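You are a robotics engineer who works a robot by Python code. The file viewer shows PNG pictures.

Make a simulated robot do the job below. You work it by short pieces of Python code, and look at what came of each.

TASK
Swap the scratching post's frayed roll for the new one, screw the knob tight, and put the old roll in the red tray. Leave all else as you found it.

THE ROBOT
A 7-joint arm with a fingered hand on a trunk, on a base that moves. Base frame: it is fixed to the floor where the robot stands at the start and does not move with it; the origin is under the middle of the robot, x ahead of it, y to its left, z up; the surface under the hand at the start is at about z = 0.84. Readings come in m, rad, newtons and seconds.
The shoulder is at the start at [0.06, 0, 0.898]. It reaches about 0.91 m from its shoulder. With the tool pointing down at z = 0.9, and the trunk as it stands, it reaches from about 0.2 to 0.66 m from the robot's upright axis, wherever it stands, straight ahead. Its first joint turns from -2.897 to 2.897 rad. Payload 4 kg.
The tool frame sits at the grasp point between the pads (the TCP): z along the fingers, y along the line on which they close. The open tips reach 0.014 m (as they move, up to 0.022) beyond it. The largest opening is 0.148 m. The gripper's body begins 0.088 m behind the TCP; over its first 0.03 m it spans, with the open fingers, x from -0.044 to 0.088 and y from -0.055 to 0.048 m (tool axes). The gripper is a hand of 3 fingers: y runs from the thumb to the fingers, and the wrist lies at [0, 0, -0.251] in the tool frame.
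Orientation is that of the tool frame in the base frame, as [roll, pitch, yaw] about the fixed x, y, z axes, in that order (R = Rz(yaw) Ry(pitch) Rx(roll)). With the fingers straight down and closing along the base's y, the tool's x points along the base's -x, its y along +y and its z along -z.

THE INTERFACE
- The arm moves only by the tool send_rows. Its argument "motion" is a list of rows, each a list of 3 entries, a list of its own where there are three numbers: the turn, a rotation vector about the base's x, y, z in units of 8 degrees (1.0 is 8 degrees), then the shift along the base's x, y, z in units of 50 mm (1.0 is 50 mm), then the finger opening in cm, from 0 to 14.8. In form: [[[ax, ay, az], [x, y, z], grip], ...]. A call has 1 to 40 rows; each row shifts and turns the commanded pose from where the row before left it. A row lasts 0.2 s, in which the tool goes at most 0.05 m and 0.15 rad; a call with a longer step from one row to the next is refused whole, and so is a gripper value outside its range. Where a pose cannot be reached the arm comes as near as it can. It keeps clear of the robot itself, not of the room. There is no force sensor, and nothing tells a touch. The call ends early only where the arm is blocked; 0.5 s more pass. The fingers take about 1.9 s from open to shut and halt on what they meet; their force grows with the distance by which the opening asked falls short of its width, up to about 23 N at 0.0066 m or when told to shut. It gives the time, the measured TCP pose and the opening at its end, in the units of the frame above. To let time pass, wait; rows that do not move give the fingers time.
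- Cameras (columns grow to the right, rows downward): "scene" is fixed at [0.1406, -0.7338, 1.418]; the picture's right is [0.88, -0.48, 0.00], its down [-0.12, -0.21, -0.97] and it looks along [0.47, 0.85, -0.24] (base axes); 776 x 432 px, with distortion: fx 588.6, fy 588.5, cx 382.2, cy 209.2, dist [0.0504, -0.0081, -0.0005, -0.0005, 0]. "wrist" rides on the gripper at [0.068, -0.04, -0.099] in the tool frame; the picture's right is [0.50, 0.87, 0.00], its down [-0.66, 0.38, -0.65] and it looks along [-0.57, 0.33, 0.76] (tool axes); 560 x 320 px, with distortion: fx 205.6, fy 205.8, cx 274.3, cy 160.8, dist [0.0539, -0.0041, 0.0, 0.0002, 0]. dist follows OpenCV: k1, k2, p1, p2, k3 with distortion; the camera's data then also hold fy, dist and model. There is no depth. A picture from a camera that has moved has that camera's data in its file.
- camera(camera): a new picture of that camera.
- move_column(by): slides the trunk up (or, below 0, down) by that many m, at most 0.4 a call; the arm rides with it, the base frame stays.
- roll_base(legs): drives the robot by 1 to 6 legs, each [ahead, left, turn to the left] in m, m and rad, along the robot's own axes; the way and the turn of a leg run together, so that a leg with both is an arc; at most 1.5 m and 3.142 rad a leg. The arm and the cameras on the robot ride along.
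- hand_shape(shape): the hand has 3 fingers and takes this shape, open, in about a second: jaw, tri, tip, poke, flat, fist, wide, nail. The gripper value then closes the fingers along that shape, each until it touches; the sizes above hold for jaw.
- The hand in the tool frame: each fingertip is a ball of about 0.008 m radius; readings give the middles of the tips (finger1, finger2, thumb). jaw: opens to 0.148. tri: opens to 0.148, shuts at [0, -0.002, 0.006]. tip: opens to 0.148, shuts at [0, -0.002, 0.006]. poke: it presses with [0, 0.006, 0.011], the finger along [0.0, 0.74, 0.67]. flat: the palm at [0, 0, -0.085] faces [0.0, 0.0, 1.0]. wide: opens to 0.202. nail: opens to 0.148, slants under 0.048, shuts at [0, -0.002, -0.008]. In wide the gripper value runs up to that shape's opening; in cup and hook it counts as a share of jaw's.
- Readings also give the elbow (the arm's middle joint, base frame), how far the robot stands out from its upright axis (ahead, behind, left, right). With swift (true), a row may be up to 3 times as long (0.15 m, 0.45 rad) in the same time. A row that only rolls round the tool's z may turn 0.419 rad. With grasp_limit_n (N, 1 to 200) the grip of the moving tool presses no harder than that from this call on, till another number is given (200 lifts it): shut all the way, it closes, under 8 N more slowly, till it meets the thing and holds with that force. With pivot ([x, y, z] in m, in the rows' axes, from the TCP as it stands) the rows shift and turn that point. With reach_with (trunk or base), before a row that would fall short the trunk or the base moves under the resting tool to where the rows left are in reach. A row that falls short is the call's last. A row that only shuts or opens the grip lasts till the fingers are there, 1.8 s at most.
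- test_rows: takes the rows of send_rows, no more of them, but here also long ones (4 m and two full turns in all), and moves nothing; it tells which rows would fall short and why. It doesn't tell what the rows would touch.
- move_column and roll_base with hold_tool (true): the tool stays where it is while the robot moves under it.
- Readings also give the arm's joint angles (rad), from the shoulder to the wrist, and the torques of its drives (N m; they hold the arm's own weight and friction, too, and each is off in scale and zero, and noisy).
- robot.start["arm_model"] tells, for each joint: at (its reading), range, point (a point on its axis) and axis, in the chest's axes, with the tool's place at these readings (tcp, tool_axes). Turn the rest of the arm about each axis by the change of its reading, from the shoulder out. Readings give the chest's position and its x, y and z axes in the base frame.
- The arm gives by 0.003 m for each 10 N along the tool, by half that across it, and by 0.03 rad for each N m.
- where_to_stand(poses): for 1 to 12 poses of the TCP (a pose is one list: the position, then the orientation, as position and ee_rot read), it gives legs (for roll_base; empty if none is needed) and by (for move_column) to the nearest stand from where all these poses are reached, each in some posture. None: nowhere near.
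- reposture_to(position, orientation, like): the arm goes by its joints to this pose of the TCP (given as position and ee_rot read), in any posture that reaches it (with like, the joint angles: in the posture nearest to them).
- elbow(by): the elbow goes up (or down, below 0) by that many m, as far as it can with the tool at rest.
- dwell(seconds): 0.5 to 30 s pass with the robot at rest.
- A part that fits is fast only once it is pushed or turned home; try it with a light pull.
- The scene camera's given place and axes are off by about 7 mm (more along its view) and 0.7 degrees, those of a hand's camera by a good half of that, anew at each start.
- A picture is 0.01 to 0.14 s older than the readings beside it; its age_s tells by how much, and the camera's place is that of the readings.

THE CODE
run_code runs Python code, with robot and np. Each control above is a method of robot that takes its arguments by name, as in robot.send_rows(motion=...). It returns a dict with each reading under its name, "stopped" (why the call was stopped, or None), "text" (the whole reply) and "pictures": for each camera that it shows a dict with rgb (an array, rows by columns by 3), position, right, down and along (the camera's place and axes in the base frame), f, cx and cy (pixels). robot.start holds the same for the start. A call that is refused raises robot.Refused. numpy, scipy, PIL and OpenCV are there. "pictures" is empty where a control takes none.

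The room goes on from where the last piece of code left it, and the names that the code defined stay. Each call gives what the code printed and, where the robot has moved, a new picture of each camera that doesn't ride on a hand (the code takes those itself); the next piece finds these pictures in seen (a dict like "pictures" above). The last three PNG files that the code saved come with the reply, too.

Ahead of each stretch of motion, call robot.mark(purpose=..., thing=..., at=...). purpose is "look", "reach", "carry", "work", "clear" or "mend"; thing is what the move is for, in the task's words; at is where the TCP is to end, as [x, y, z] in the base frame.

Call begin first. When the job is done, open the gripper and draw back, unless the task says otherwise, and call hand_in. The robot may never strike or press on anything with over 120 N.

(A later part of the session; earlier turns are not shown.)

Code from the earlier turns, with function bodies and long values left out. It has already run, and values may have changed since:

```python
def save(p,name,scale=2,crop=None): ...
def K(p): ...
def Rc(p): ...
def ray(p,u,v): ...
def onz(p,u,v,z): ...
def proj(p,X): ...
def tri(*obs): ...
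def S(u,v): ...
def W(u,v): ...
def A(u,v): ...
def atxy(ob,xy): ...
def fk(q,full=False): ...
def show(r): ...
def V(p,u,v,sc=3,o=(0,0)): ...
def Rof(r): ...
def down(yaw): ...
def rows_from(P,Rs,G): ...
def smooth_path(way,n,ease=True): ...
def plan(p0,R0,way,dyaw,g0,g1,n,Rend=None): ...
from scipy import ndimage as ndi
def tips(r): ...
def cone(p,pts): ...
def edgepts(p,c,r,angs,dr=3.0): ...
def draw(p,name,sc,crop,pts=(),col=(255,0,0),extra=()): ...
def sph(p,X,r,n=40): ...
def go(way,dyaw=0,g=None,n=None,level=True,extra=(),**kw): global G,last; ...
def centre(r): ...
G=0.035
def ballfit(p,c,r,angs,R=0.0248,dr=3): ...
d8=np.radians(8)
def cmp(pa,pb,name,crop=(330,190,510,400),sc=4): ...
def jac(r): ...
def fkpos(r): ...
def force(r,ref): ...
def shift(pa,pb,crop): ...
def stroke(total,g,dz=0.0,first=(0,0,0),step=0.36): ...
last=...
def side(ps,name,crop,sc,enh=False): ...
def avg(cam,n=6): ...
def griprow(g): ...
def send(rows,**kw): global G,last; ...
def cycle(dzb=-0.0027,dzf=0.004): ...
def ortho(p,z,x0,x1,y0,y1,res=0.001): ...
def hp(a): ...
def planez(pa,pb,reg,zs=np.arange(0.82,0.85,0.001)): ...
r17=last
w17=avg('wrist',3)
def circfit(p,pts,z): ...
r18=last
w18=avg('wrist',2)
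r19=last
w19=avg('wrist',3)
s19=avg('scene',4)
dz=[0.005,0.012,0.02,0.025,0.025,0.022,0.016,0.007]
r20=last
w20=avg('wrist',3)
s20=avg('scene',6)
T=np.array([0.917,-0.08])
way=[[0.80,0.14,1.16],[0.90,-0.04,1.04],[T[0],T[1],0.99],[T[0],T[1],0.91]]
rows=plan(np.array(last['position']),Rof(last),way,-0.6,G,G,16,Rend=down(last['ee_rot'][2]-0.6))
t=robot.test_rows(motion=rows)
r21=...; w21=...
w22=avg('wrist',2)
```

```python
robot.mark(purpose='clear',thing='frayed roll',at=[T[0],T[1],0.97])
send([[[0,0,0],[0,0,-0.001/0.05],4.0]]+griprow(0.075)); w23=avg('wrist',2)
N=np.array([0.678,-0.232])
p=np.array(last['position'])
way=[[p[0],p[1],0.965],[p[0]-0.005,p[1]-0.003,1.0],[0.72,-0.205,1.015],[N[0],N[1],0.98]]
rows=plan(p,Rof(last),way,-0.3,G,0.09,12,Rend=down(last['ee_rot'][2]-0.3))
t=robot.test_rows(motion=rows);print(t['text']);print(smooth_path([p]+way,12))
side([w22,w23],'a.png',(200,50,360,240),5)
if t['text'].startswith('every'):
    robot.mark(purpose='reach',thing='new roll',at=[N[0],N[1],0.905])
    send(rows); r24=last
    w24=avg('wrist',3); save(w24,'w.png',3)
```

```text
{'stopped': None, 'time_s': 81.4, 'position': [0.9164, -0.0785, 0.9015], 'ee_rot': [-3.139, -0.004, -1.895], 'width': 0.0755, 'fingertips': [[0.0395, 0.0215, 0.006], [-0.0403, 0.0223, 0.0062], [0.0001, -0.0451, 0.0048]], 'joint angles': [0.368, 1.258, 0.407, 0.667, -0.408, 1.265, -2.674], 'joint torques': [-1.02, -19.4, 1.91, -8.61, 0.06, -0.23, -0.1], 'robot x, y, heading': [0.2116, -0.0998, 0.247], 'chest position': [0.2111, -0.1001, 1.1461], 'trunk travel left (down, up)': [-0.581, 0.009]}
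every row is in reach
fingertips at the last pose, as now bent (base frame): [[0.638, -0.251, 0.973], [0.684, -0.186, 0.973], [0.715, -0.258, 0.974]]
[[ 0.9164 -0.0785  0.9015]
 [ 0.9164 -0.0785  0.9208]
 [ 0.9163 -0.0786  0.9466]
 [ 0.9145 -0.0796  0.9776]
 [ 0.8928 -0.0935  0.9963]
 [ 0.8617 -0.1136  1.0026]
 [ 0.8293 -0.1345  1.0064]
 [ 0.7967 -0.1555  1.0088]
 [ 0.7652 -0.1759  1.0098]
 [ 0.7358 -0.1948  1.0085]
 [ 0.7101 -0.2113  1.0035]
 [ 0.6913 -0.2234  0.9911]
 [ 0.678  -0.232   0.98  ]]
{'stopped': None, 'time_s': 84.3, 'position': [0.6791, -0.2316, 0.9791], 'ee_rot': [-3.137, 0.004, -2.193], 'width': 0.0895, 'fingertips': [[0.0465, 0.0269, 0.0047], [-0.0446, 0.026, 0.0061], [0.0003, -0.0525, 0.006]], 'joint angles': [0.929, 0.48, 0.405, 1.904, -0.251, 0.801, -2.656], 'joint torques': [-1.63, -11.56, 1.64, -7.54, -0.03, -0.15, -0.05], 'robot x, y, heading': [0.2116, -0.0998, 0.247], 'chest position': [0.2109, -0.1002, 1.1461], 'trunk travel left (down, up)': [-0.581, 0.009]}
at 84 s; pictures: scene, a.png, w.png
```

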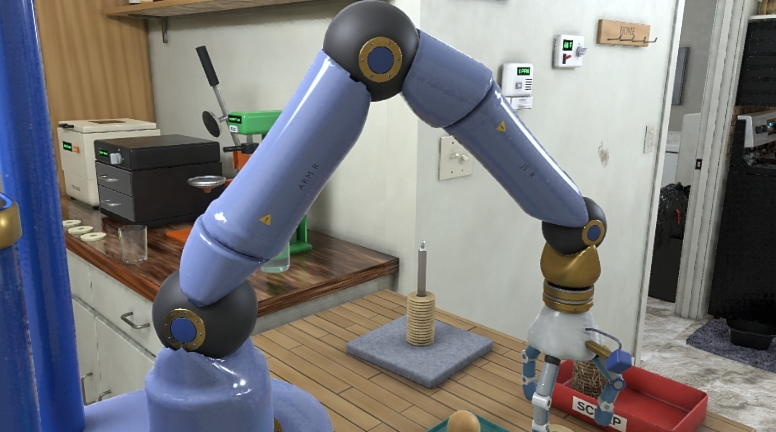

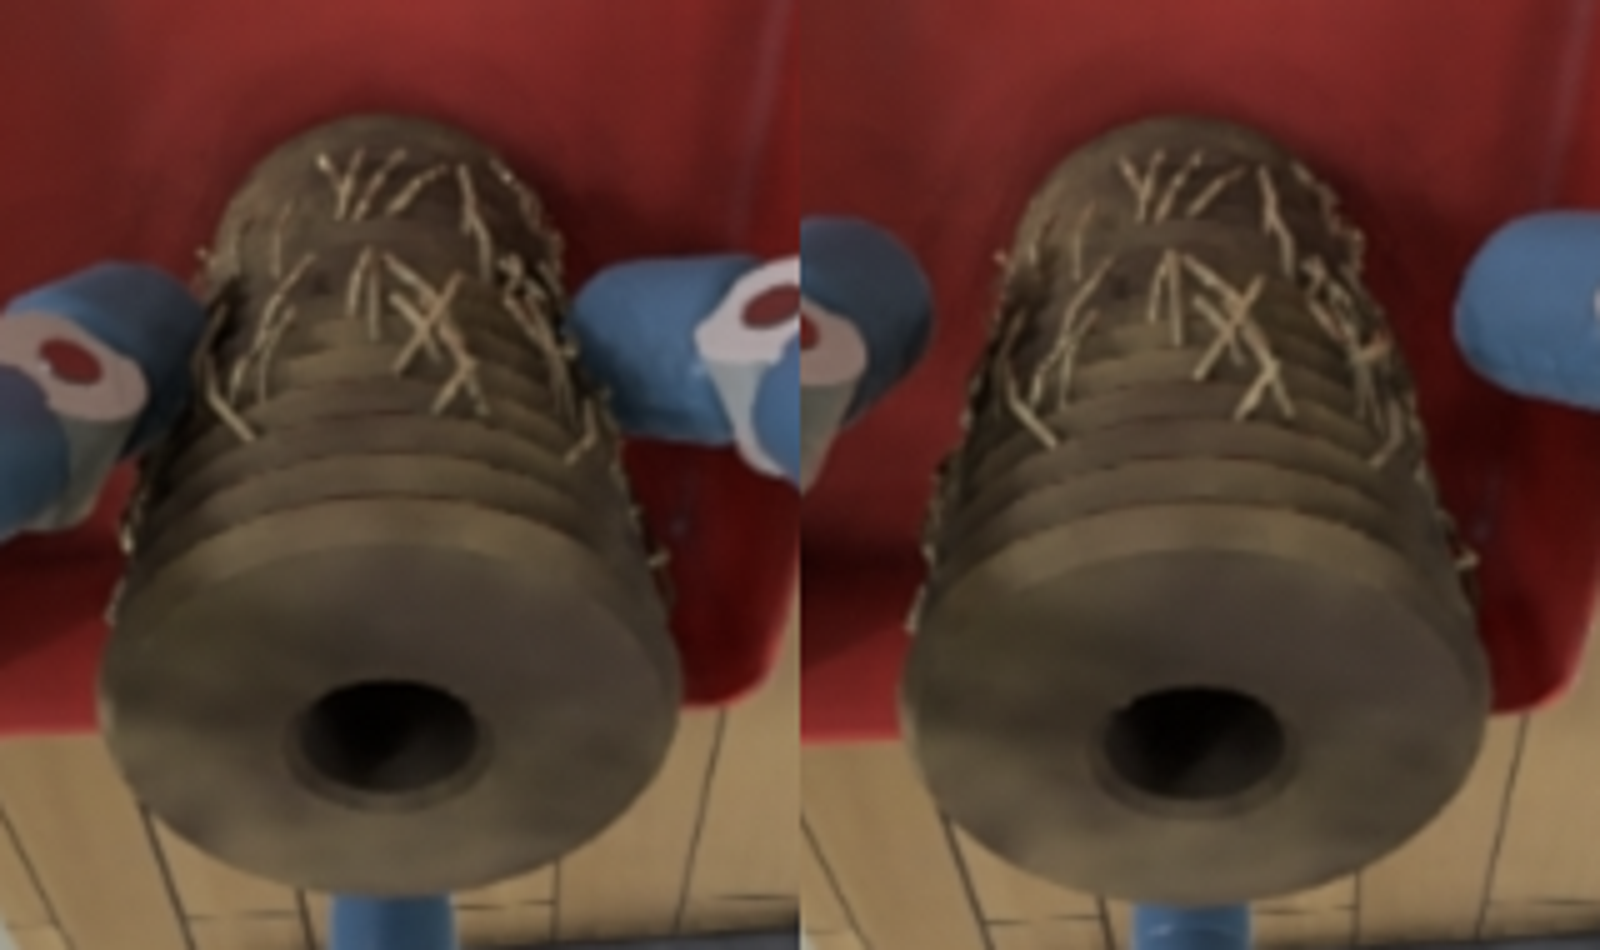

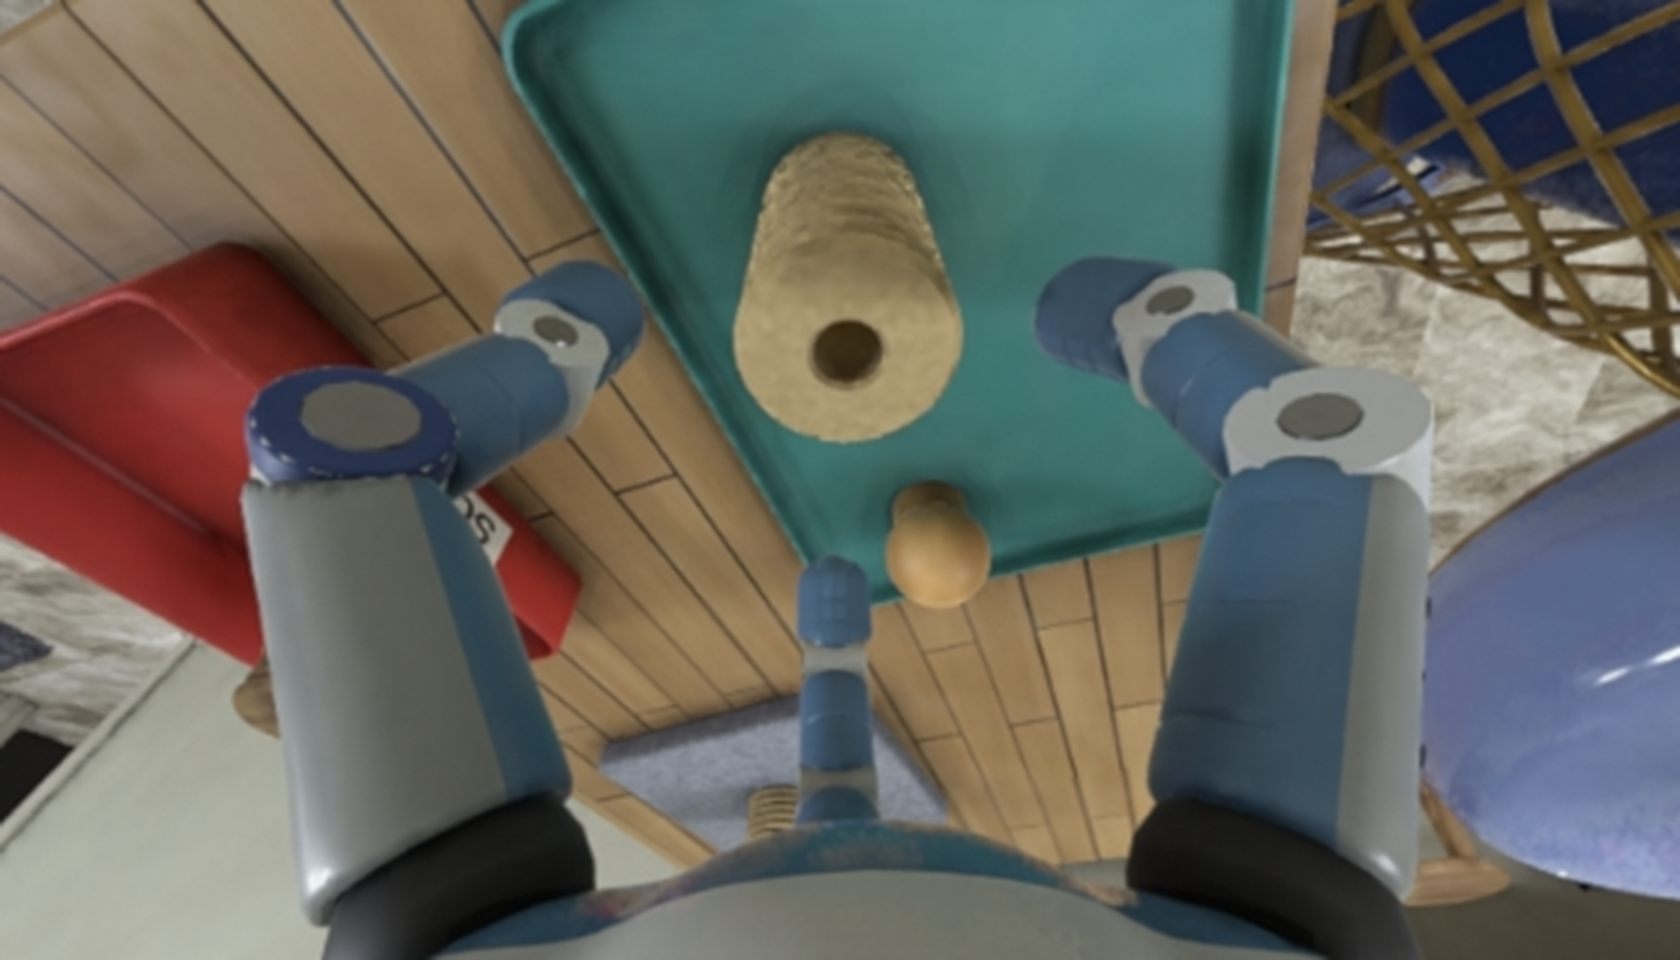

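```python
def intool(r,X): return Rof(r).inv().apply(np.array(X)-np.array(r['position']))
def holefit(p,c,r,z,dr=3,angs=np.r_[0:360:10]):
    e=edgepts(p,c,r,np.radians(angs),dr);return circfit(p,e,z),e
def ell_edge(p,X,R,angs,dr=0.003):
    im=np.asarray(p['rgb']).astype(float);out=[]
    for a in angs:
        t=np.linspace(R-dr,R+dr,61);P=np.array(X)+np.outer(t,[np.cos(a),np.sin(a),0]);uv=proj(p,P)
        prof=np.array([ndi.map_coordinates(im[...,k],[uv[:,1],uv[:,0]],order=3) for k in range(3)])
        g=np.linalg.norm(np.gradient(prof,axis=1),axis=0);out.append(uv[np.argmax(g)])
    return np.array(out)
def topfit(p,uv,z,R=0.0275):
    X=onz(*V(p,*uv),z);az=np.arctan2(p['along'][1],p['along'][0])
    e=ell_edge(p,X,R,az+np.radians(np.r_[-85:86:5]));f,sd=circfit(p,e,z);return f,sd,e
for nm,p,r,uv,z in [('17',w17,r17,(838,375),1.0545),('18',w18,r18,(836,594),1.0545),('19',w19,r19,(843,594),1.0545),('20',w20,r20,(843,594),1.1567+0.0313),('21',w21,r21,(832,595),0.9106+.0313),('24',w24,r24,(847,354),0.935)]:
    f,sd,e=topfit(p,uv,z);print(nm,f,round(sd,5),intool(r,[f[0],f[1],z]),intool(r,onz(*V(p,*uv),z)))
draw(w24,'a.png',8,(230,35,340,160),e)
print(tri(V(w24,847,354),W(250,371)))
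```

```text
17 [0.7556 0.2239 0.0279] 0.0005 [-0.0009  0.0029  0.0338] [0.0006 0.0031 0.0338]
18 [0.7542 0.2245 0.028 ] 0.00124 [-0.0036  0.0004 -0.0309] [-0.0029  0.0025 -0.0309]
19 [0.7523 0.2241 0.0288] 0.00153 [-0.0033  0.0032 -0.0313] [-0.0028  0.004  -0.0313]
20 [0.7544 0.2235 0.0283] 0.00065 [-0.0037  0.0032 -0.0313] [-0.0025  0.0036 -0.0313]
21 [ 0.913  -0.0734  0.0285] 0.0005 [-0.0057  0.0046 -0.0313] [-0.0052  0.0042 -0.0313]
24 [ 0.6733 -0.2312  0.0286] 0.00028 [0.0033 0.0051 0.0441] [0.003  0.0057 0.0441]
(array([ 0.6736, -0.2315,  0.9377]), [0.0008887537374322617, 0.0008887537374322934])
at 84 s; pictures: a.png
```

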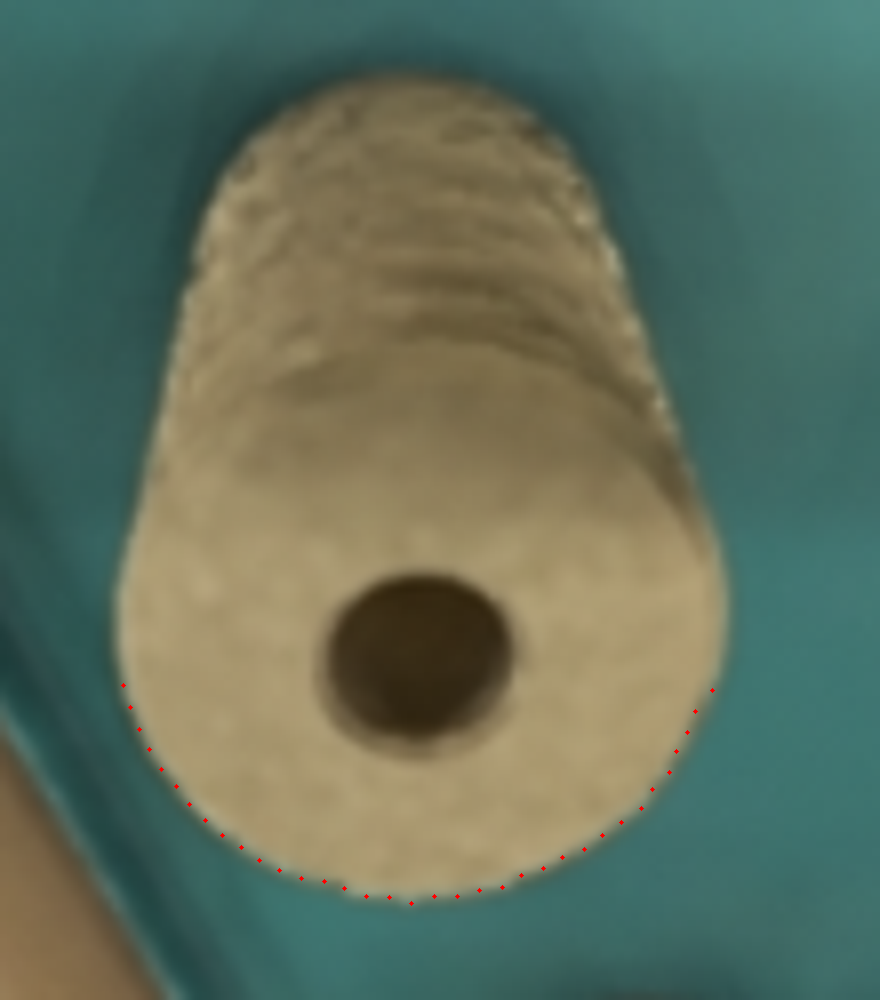

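```python
N=np.array([0.6734,-0.2337])
go([[N[0],N[1],0.955],[N[0],N[1],0.905]],g=0.075,n=4); r25=last
w25=avg('wrist',3); side([w23,w25],'a.png',(200,50,360,240),5)
for nm,p,r,uv,z in [('25',w25,r25,(838,596),0.936)]:
    f,sd,e=topfit(p,uv,z);print(nm,f,round(sd,5),intool(r,[f[0],f[1],z]))
```

```text
{'stopped': None, 'time_s': 85.5, 'position': [0.6743, -0.2345, 0.9036], 'ee_rot': [3.138, -0.006, -2.194], 'width': 0.0731, 'fingertips': [[0.0398, 0.0218, 0.0058], [-0.0392, 0.0217, 0.0065], [0.0002, -0.0455, 0.0059]], 'joint angles': [0.874, 0.628, 0.335, 1.941, -0.34, 0.632, -2.588], 'joint torques': [-1.33, -13.37, 1.82, -5.46, -0.05, -0.33, -0.08], 'robot x, y, heading': [0.2116, -0.0998, 0.247], 'chest position': [0.2112, -0.1001, 1.1461], 'trunk travel left (down, up)': [-0.581, 0.009]}
25 [ 0.6723 -0.2303  0.0278] 0.00053 [-0.002   0.0042 -0.0324]
at 86 s; pictures: scene, a.png
```

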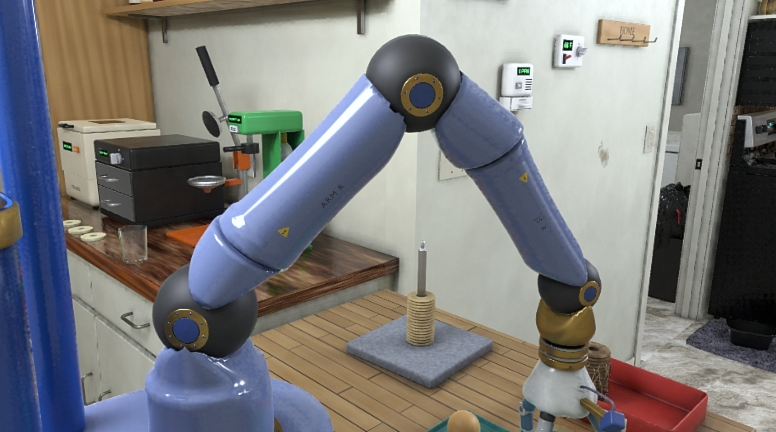

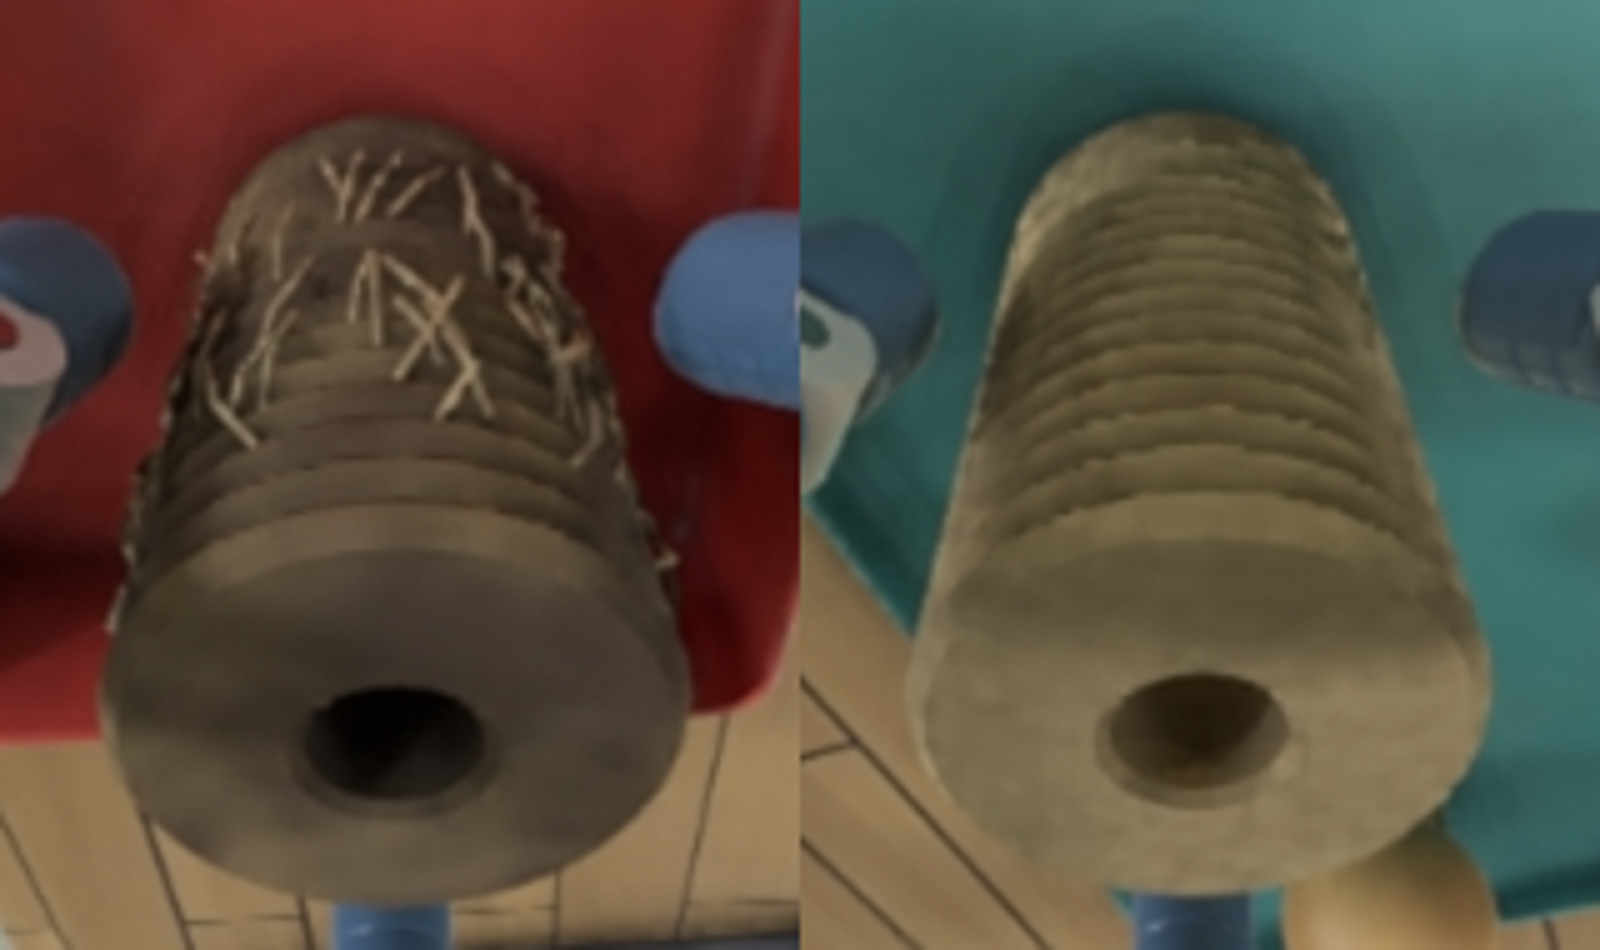

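```python
send(griprow(0.04)); r26=last; w26=avg('wrist',2)
robot.mark(purpose='carry',thing='new roll',at=[0.758,0.222,1.023])
p=np.array(last['position'])
way=[[p[0],p[1],1.0],[0.715,-0.02,1.16],[0.752,0.18,1.168],[0.7582,0.2218,1.152]]
print(smooth_path([p]+way,19))
go(way,dyaw=0.894,n=19); r27=last
w27=avg('wrist',3); side([w26,w27],'a.png',(200,10,360,240),5)
s27=avg('scene',6); side([s20,s27],'b.png',(395,195,455,305),10)
```

```text
{'stopped': None, 'time_s': 86.5, 'position': [0.6742, -0.2347, 0.9039], 'ee_rot': [3.14, -0.005, -2.193], 'width': 0.0498, 'fingertips': [[0.0291, 0.0174, 0.0065], [-0.0283, 0.017, 0.0062], [-0.0004, -0.0322, 0.0052]], 'joint angles': [0.874, 0.628, 0.333, 1.943, -0.34, 0.63, -2.588], 'joint torques': [-1.19, -13.35, 1.74, -6.29, 0.01, -0.25, -0.08], 'robot x, y, heading': [0.2116, -0.0998, 0.247], 'chest position': [0.211, -0.1002, 1.1461], 'trunk travel left (down, up)': [-0.581, 0.009]}
[[ 0.6742 -0.2347  0.9039]
 [ 0.6742 -0.2347  0.922 ]
 [ 0.6742 -0.2347  0.9446]
 [ 0.6748 -0.2314  0.9706]
 [ 0.6776 -0.2169  0.9965]
 [ 0.6816 -0.1959  1.0213]
 [ 0.6864 -0.1707  1.0452]
 [ 0.6917 -0.1426  1.0685]
 [ 0.6975 -0.1122  1.0911]
 [ 0.7036 -0.0798  1.112 ]
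 [ 0.71   -0.0457  1.1304]
 [ 0.7167 -0.0105  1.1456]
 [ 0.7234  0.0256  1.1564]
 [ 0.73    0.0613  1.1627]
 [ 0.7364  0.0958  1.1646]
 [ 0.7423  0.128   1.1653]
 [ 0.7476  0.1574  1.1651]
 [ 0.7522  0.1834  1.1635]
 [ 0.7557  0.205   1.1584]
 [ 0.7582  0.2218  1.152 ]]
{'stopped': None, 'time_s': 90.8, 'position': [0.7552, 0.2222, 1.1516], 'ee_rot': [3.134, 0.004, -1.297], 'width': 0.0498, 'fingertips': [[0.0285, 0.0161, 0.0062], [-0.0279, 0.0171, 0.0058], [-0.0004, -0.0322, 0.0052]], 'joint angles': [-0.016, 0.813, 0.71, 0.845, -0.487, 1.62, -2.637], 'joint torques': [-1.0, -16.42, 2.75, -8.46, -0.05, -0.26, -0.09], 'robot x, y, heading': [0.2116, -0.0998, 0.247], 'chest position': [0.211, -0.1001, 1.1461], 'trunk travel left (down, up)': [-0.581, 0.009]}
at 91 s; pictures: scene, a.png, b.png
```

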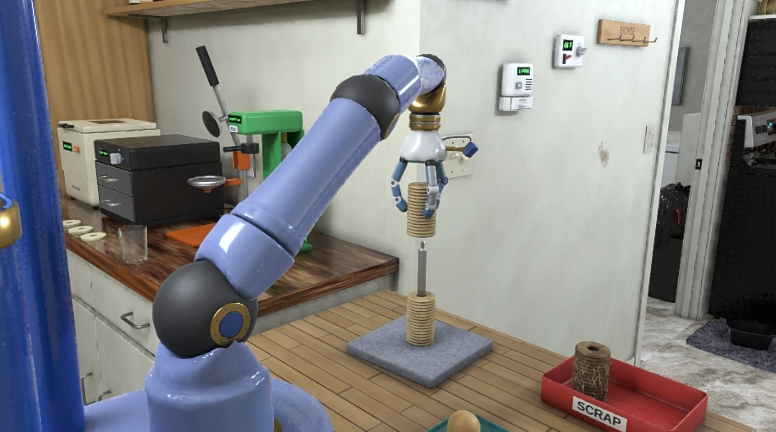

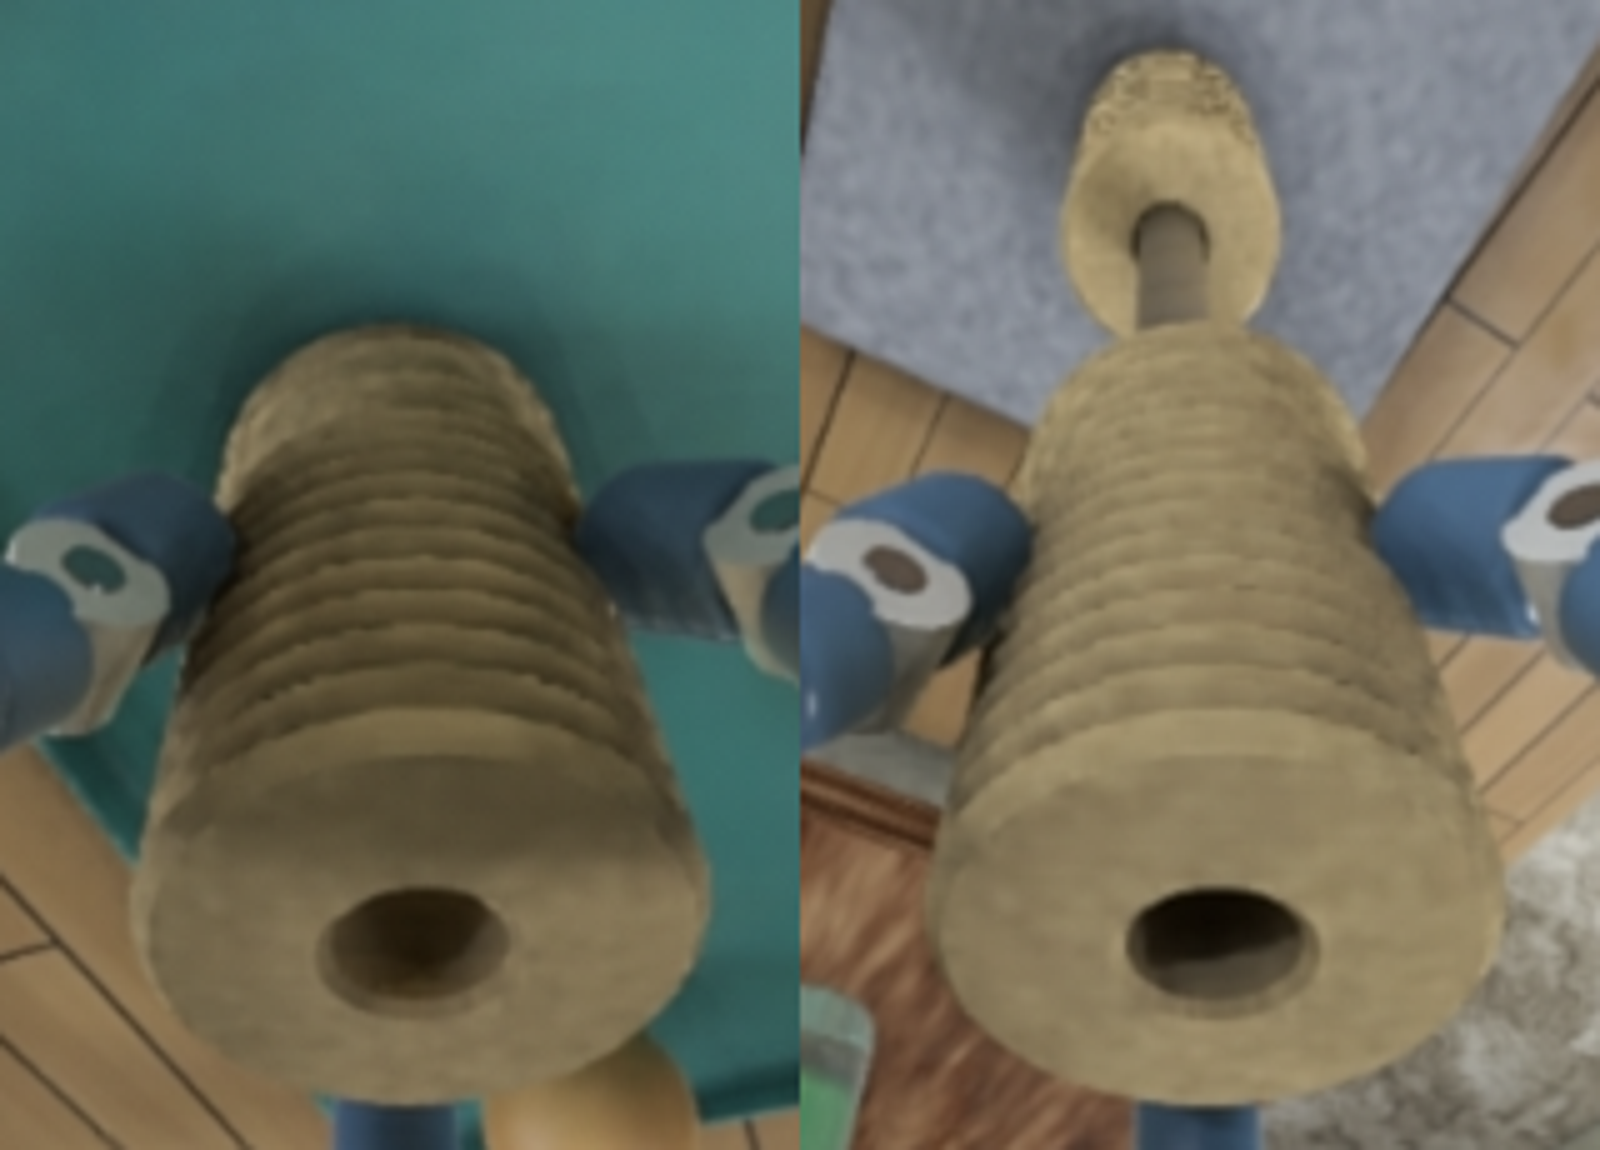

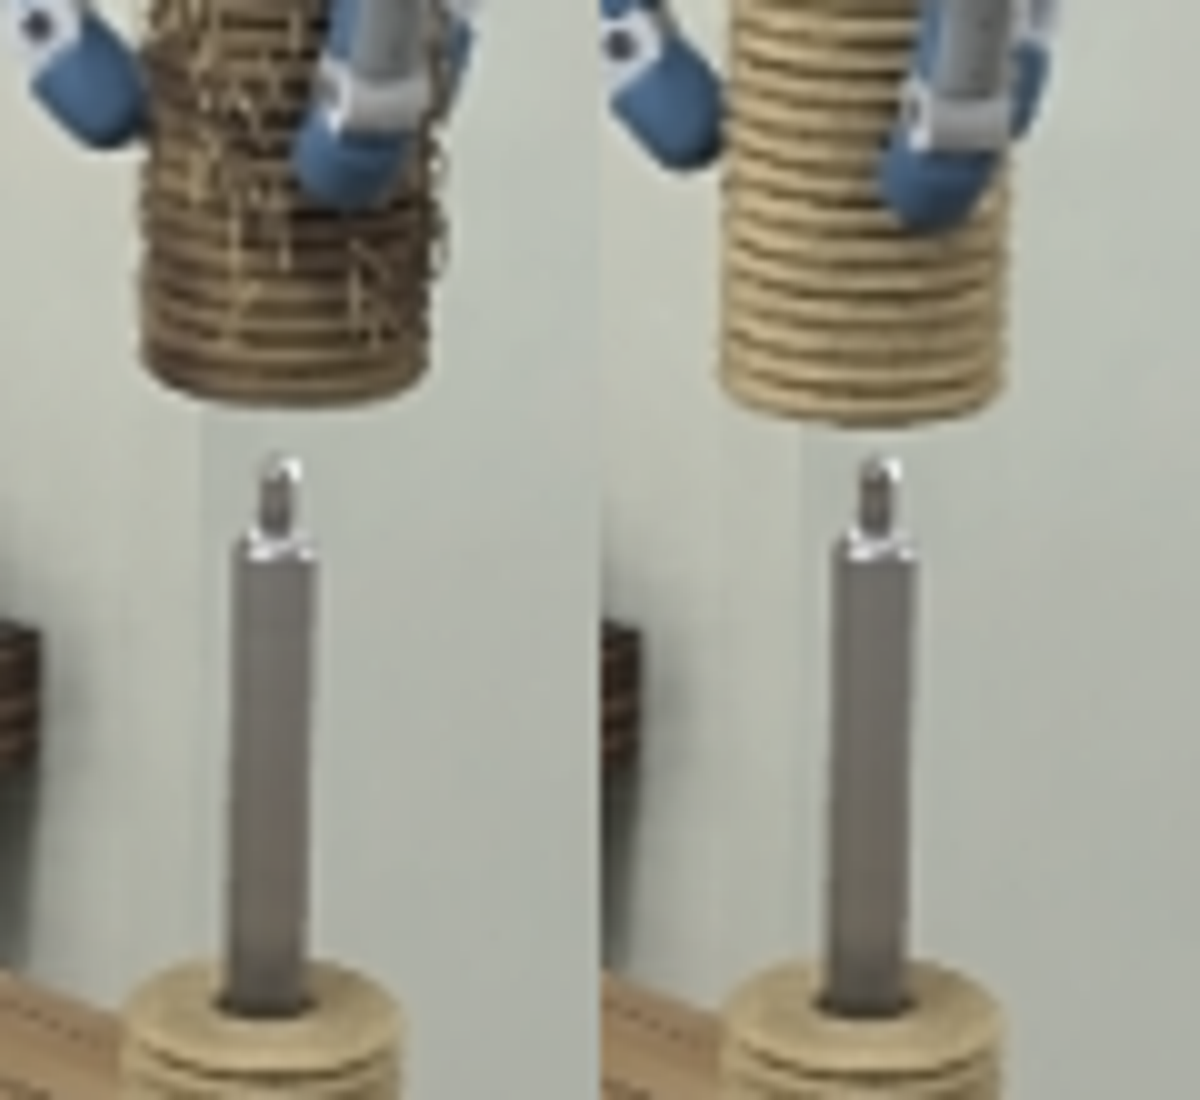

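```python
def hedges(p,v,ul,ur,d=3):
    im=np.asarray(p['rgb']).astype(float);out=[]
    for u0 in (ul,ur):
        u=np.linspace(u0-d,u0+d,121);prof=np.array([ndi.map_coordinates(im[...,k],[np.full_like(u,v),u],order=3) for k in range(3)])
        g=np.linalg.norm(np.gradient(prof,axis=1),axis=0);out.append(u[np.argmax(g)])
    return out
rod=np.array([[v]+hedges(s27,v,417.8,425.8,2) for v in range(253,288)]);rc=np.polyfit(rod[:,0],rod[:,1:].mean(1),1);print('rod',rc,np.mean(rod[:,2]-rod[:,1]))
print('vertical',np.polyfit(*proj(s27,[[.758,.222,z] for z in (0.95,1.05,1.15)])[:,::-1].T,1))
for v in list(range(185,236,3)):
    l,r_=hedges(s27,v,407.5,435.5,2.5);print(v,round(l,2),round(r_,2),round((l+r_)/2-np.polyval(rc,v),2),round(l+14.2-np.polyval(rc,v),2))
print('wrist')
for v,ul,ur in [(40,257,291),(50,253,295),(56,252.5,296),(62,267,281),(68,267,282),(72,267,282),(92,251,306),(97,247,310),(102,245,312),(150,235,327),(165,230,335),(185,226,340),(192,226,341)]:
    l,r_=hedges(w27,v,ul,ur,3.5);print(v,round(l,2),round(r_,2),round((l+r_)/2,2))
print(proj(w27,[[.758,.222,z] for z in (0.854,0.954,1.0,1.0826,1.1826)]))
save(s27,'b.png',12,(390,170,460,260))
```

```text
rod [ -0.0166 426.008 ] 8.155238095238099
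vertical [ -0.0163 425.3115]
185 407.46 437.67 -0.38 -1.28
188 407.54 438.0 -0.12 -1.15
191 407.38 438.0 -0.15 -1.27
194 407.54 435.92 -1.06 -1.05
197 407.46 435.71 -1.16 -1.08
200 405.0 435.75 -2.32 -3.49
203 406.5 438.0 -0.39 -1.94
206 408.04 437.83 0.34 -0.35
209 406.96 435.67 -1.23 -1.38
212 406.71 435.38 -1.45 -1.59
215 406.96 435.58 -1.17 -1.29
218 406.62 435.33 -1.41 -1.57
221 406.54 435.33 -1.41 -1.6
224 406.5 435.25 -1.42 -1.59
227 406.46 435.21 -1.41 -1.59
230 406.46 435.25 -1.34 -1.54
233 406.46 435.0 -1.42 -1.49
wrist
40 256.3 292.23 274.26
50 252.36 295.0 273.68
56 253.32 295.53 274.42
62 266.3 281.52 273.91
68 266.71 280.72 273.71
72 266.65 281.24 273.95
92 248.49 304.42 276.46
97 245.6 311.52 278.56
102 244.36 309.61 276.98
150 233.42 325.89 279.66
165 232.28 334.42 283.35
185 223.32 340.41 281.86
192 224.48 340.48 282.48
[[273.3478  39.746 ]
 [273.3883  57.2612]
 [273.4153  68.9008]
 [273.4895 100.8132]
 [273.6983 189.9506]]
at 91 s; pictures: b.png
```

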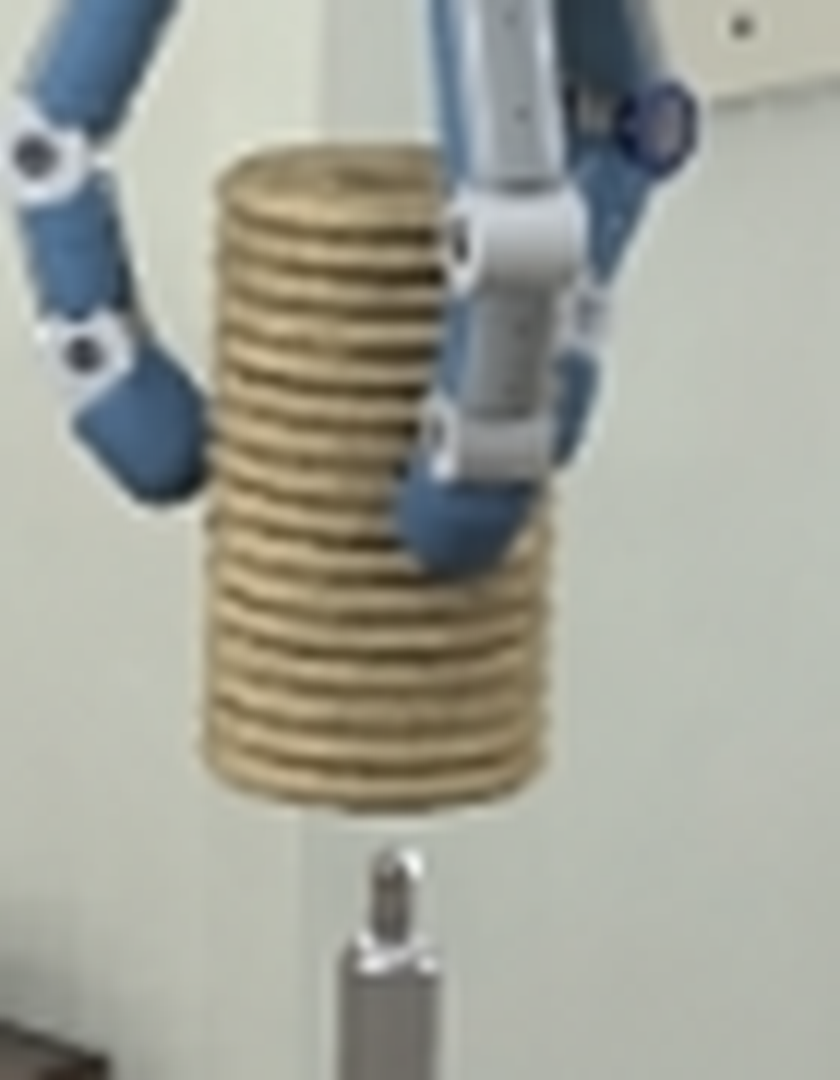

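```python
rows=[[[-0.0156/d8,0,0],[0.0037/0.05,0.0017/0.05,-0.003/0.05],4.0],[[0,0,0],[0,0,-0.008/0.05],4.0],[[0,0,0],[0,0,-0.011/0.05],4.0]]
send(rows); r28=last; print(force(last,r27))
w28=avg('wrist',4); s28=avg('scene',6)
def meas(s_,w_,vs):
    print('scene',[round(np.mean(hedges(s_,v,407.5,435.8,3))-np.polyval(rc,v),2) for v in vs])
    print('top left',[round(hedges(s_,v,408.5,435.8,3)[0]+14.5-np.polyval(rc,v),2) for v in range(vs[0]-26,vs[0]-14,2)])
meas(s28,w28,list(range(224,245,2)))
for v,ul,ur in [(44,256,294),(54,252,297),(60,251,298),(66,267,282),(70,267,283),(73,267,283),(92,251,306),(97,247,310),(102,245,312),(185,226,340),(192,226,341)]:
    l,r_=hedges(w28,v,ul,ur,3.5);print(v,round(l,2),round(r_,2),round((l+r_)/2,2))
side([w27,w28],'a.png',(200,10,360,240),5);side([s27,s28],'b.png',(395,175,455,285),10)
```

```text
{'stopped': None, 'time_s': 91.8, 'position': [0.7597, 0.2242, 1.1318], 'ee_rot': [3.135, -0.011, -1.302], 'width': 0.0499, 'fingertips': [[0.0295, 0.0176, 0.0062], [-0.0298, 0.0168, 0.0061], [-0.0004, -0.0322, 0.0052]], 'joint angles': [-0.019, 0.829, 0.696, 0.88, -0.499, 1.576, -2.62], 'joint torques': [-0.74, -17.27, 2.9, -7.82, 0.06, -0.34, -0.08], 'robot x, y, heading': [0.2116, -0.0998, 0.247], 'chest position': [0.2109, -0.1, 1.1461], 'trunk travel left (down, up)': [-0.581, 0.009]}
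(array([-0.1902,  0.1514,  0.7638]), array([ 0.3929, -0.4277, -0.035 ,  0.8143,  0.0507, -0.0888,  0.01  ]))
scene [np.float64(-0.29), np.float64(-0.51), np.float64(-0.48), np.float64(-0.3), np.float64(-0.39), np.float64(-0.43), np.float64(-0.4), np.float64(-0.49), np.float64(-0.48), np.float64(1.1), np.float64(-0.31)]
top left [np.float64(0.07), np.float64(0.21), np.float64(-0.56), np.float64(-0.43), np.float64(0.06), np.float64(-0.56)]
44 256.47 293.48 274.97
54 254.33 297.12 275.73
60 253.28 298.58 275.93
66 267.52 284.33 275.93
70 268.58 283.58 276.08
73 269.57 283.35 276.46
92 248.38 308.92 278.65
97 245.48 307.55 276.52
102 244.24 308.68 276.46
185 224.48 343.5 283.99
192 228.04 343.45 285.75
at 92 s; pictures: scene, a.png, b.png
```

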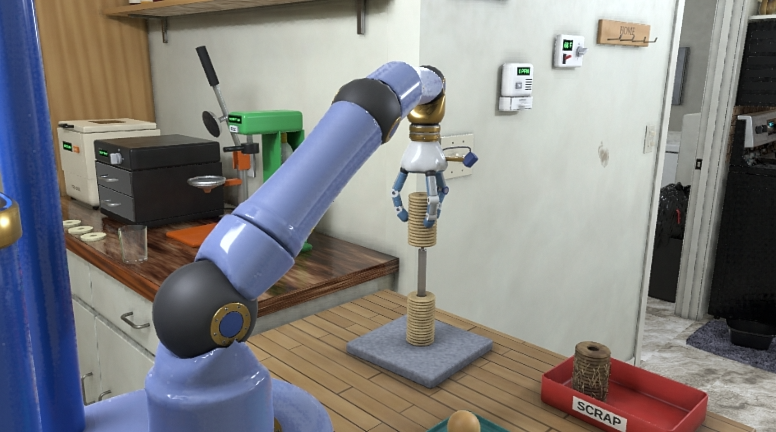

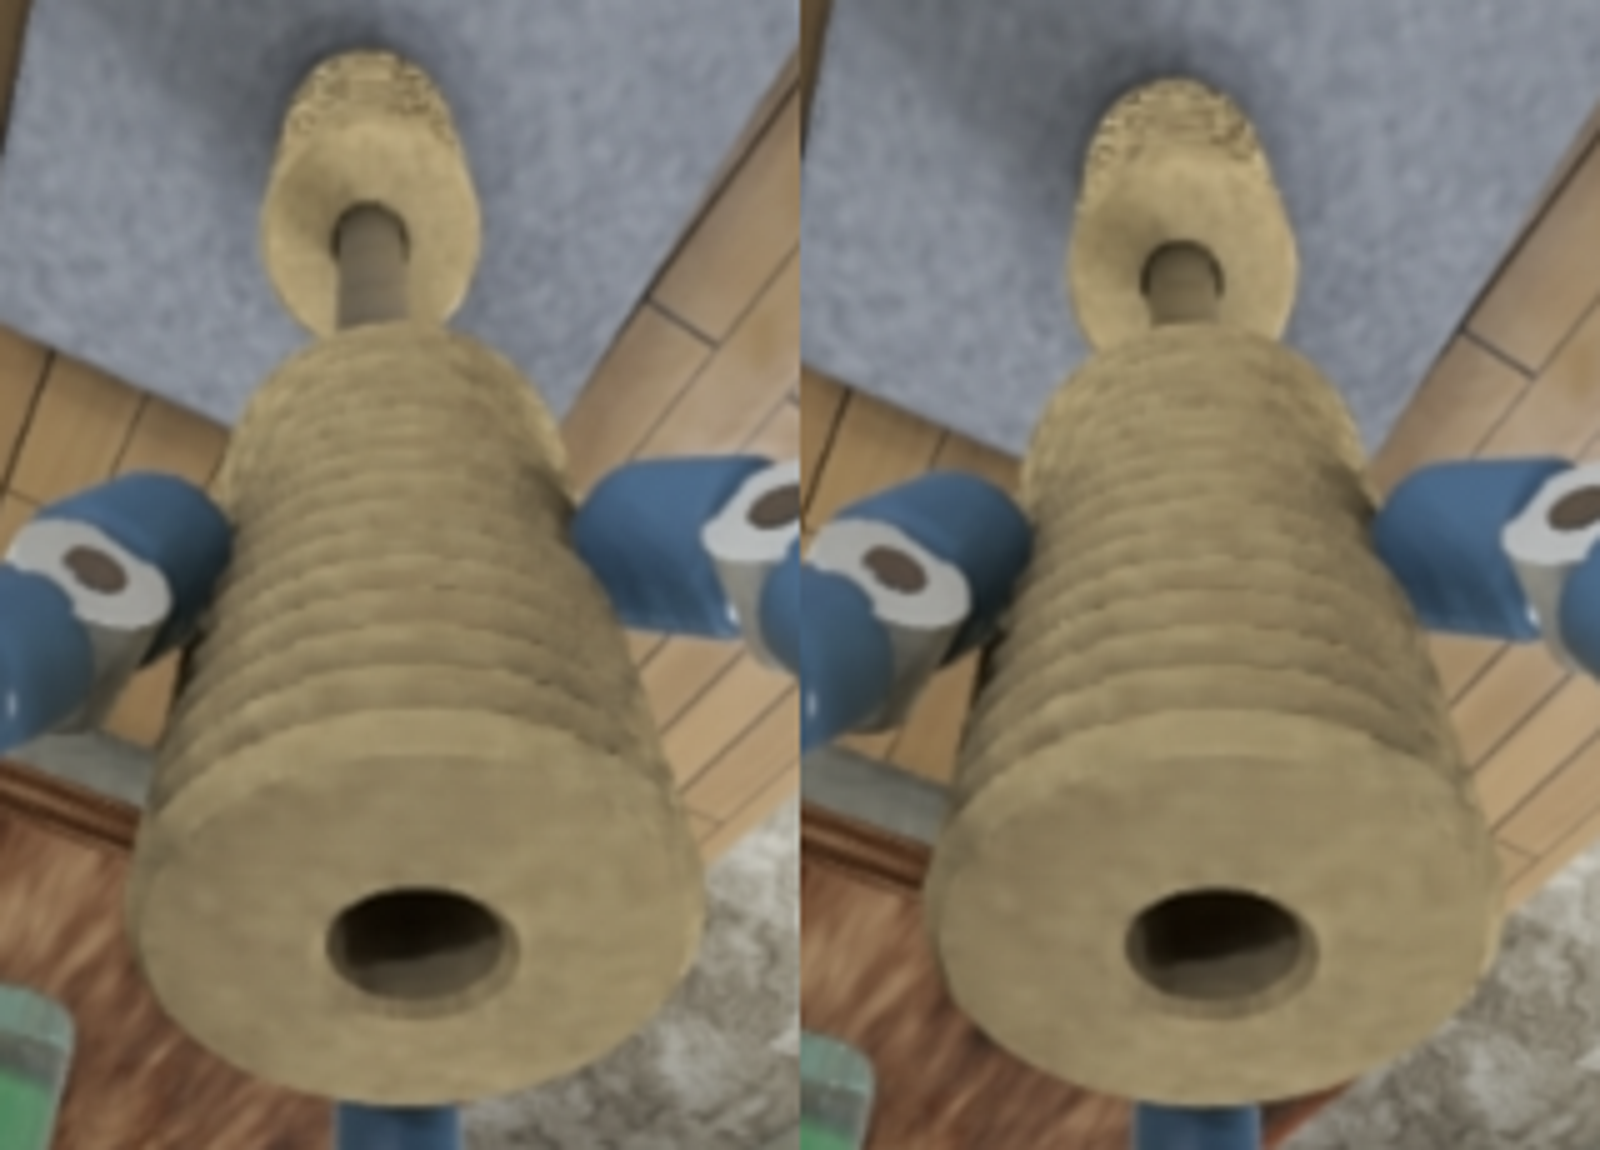

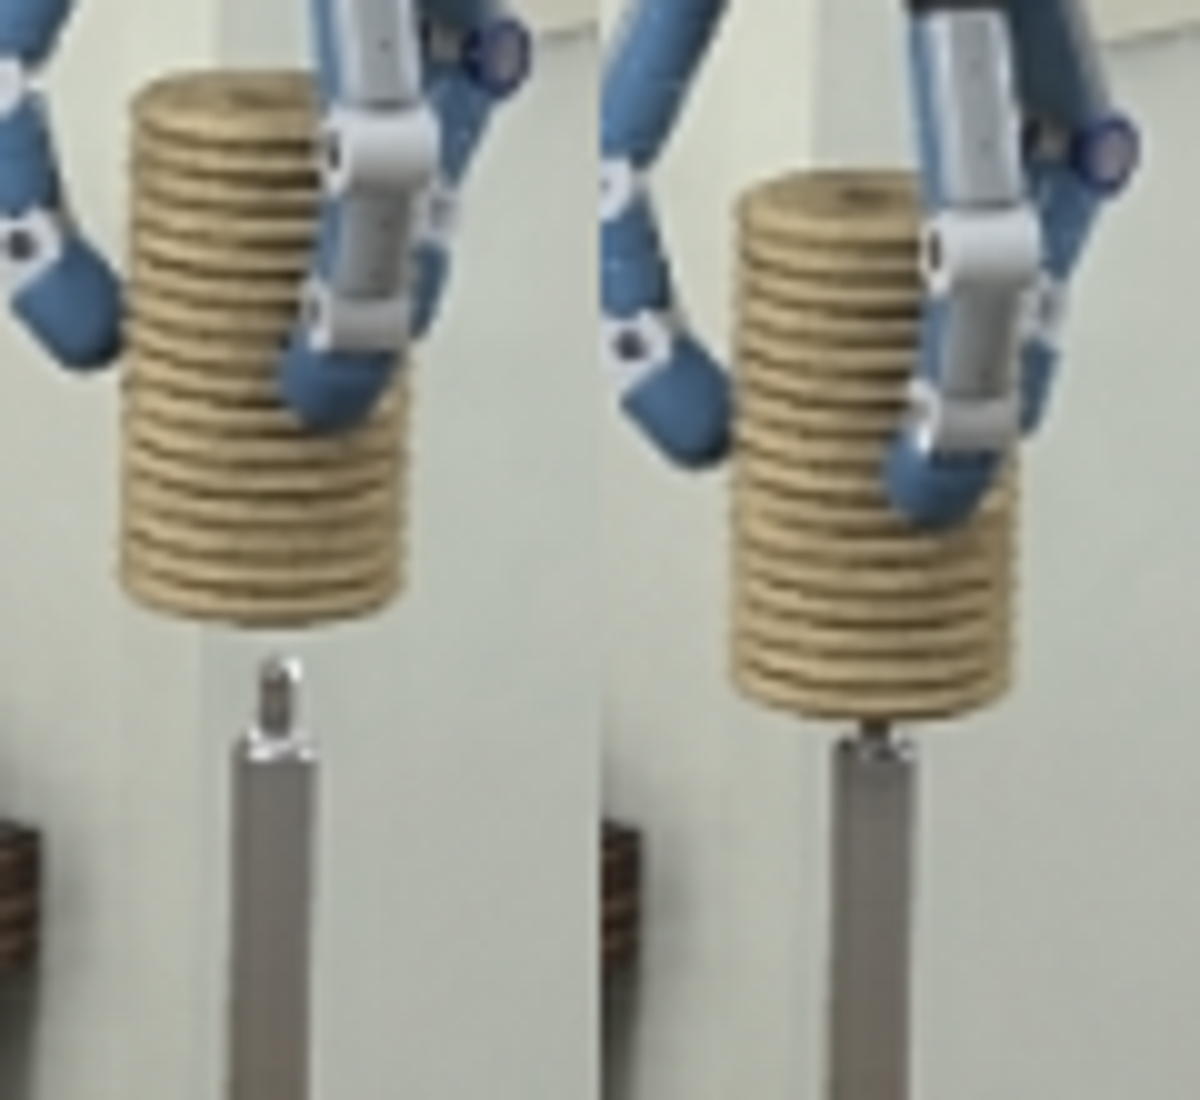

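```python
rows=[[[0,0,0],[0.0006/0.05,-0.0004/0.05,-0.005/0.05],4.0],[[0,0,0],[0,0,-0.006/0.05],4.0],[[0,0,0],[0,0,-0.007/0.05],4.0]]
send(rows); r29=last; F,_=force(last,r28);print(F)
if F[2]>-5 and last['position'][2]<r28['position'][2]-0.015:
    rows=[[[0,0,0],[0,0,-z/0.05],4.0] for z in (0.010,0.015,0.018,0.018,0.015,0.010)]
    send(rows); r30=last; print(force(last,r18))
w30=avg('wrist',3); s30=avg('scene',4)
side([w19,w30],'a.png',(200,10,360,240),5);side([s19,s30],'b.png',(395,215,455,325),10)
```

```text
{'stopped': None, 'time_s': 92.7, 'position': [0.7612, 0.2235, 1.1139], 'ee_rot': [3.135, -0.011, -1.304], 'width': 0.0499, 'fingertips': [[0.0286, 0.0165, 0.0051], [-0.0298, 0.0168, 0.0061], [-0.0004, -0.0322, 0.0052]], 'joint angles': [-0.005, 0.834, 0.693, 0.934, -0.501, 1.524, -2.609], 'joint torques': [-1.69, -16.56, 2.71, -9.0, -0.02, -0.49, -0.13], 'robot x, y, heading': [0.2116, -0.0998, 0.247], 'chest position': [0.2111, -0.1, 1.1461], 'trunk travel left (down, up)': [-0.581, 0.009]}
[ 0.7635  0.7893 -0.425 ]
{'stopped': None, 'time_s': 94.3, 'position': [0.7613, 0.2244, 1.0263], 'ee_rot': [3.136, -0.009, -1.305], 'width': 0.0499, 'fingertips': [[0.0297, 0.0169, 0.0063], [-0.0298, 0.0168, 0.0061], [-0.0002, -0.0312, 0.0051]], 'joint angles': [0.03, 0.885, 0.667, 1.126, -0.525, 1.3, -2.564], 'joint torques': [-0.98, -16.83, 3.44, -8.14, -0.01, -0.7, -0.06], 'robot x, y, heading': [0.2116, -0.0998, 0.247], 'chest position': [0.2109, -0.1001, 1.1461], 'trunk travel left (down, up)': [-0.581, 0.009]}
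(array([0.6391, 1.1819, 0.5188]), array([ 0.0655, -0.4309, -0.004 ,  0.8428, -0.0443, -0.0834,  0.07  ]))
at 94 s; pictures: scene, a.png, b.png
```

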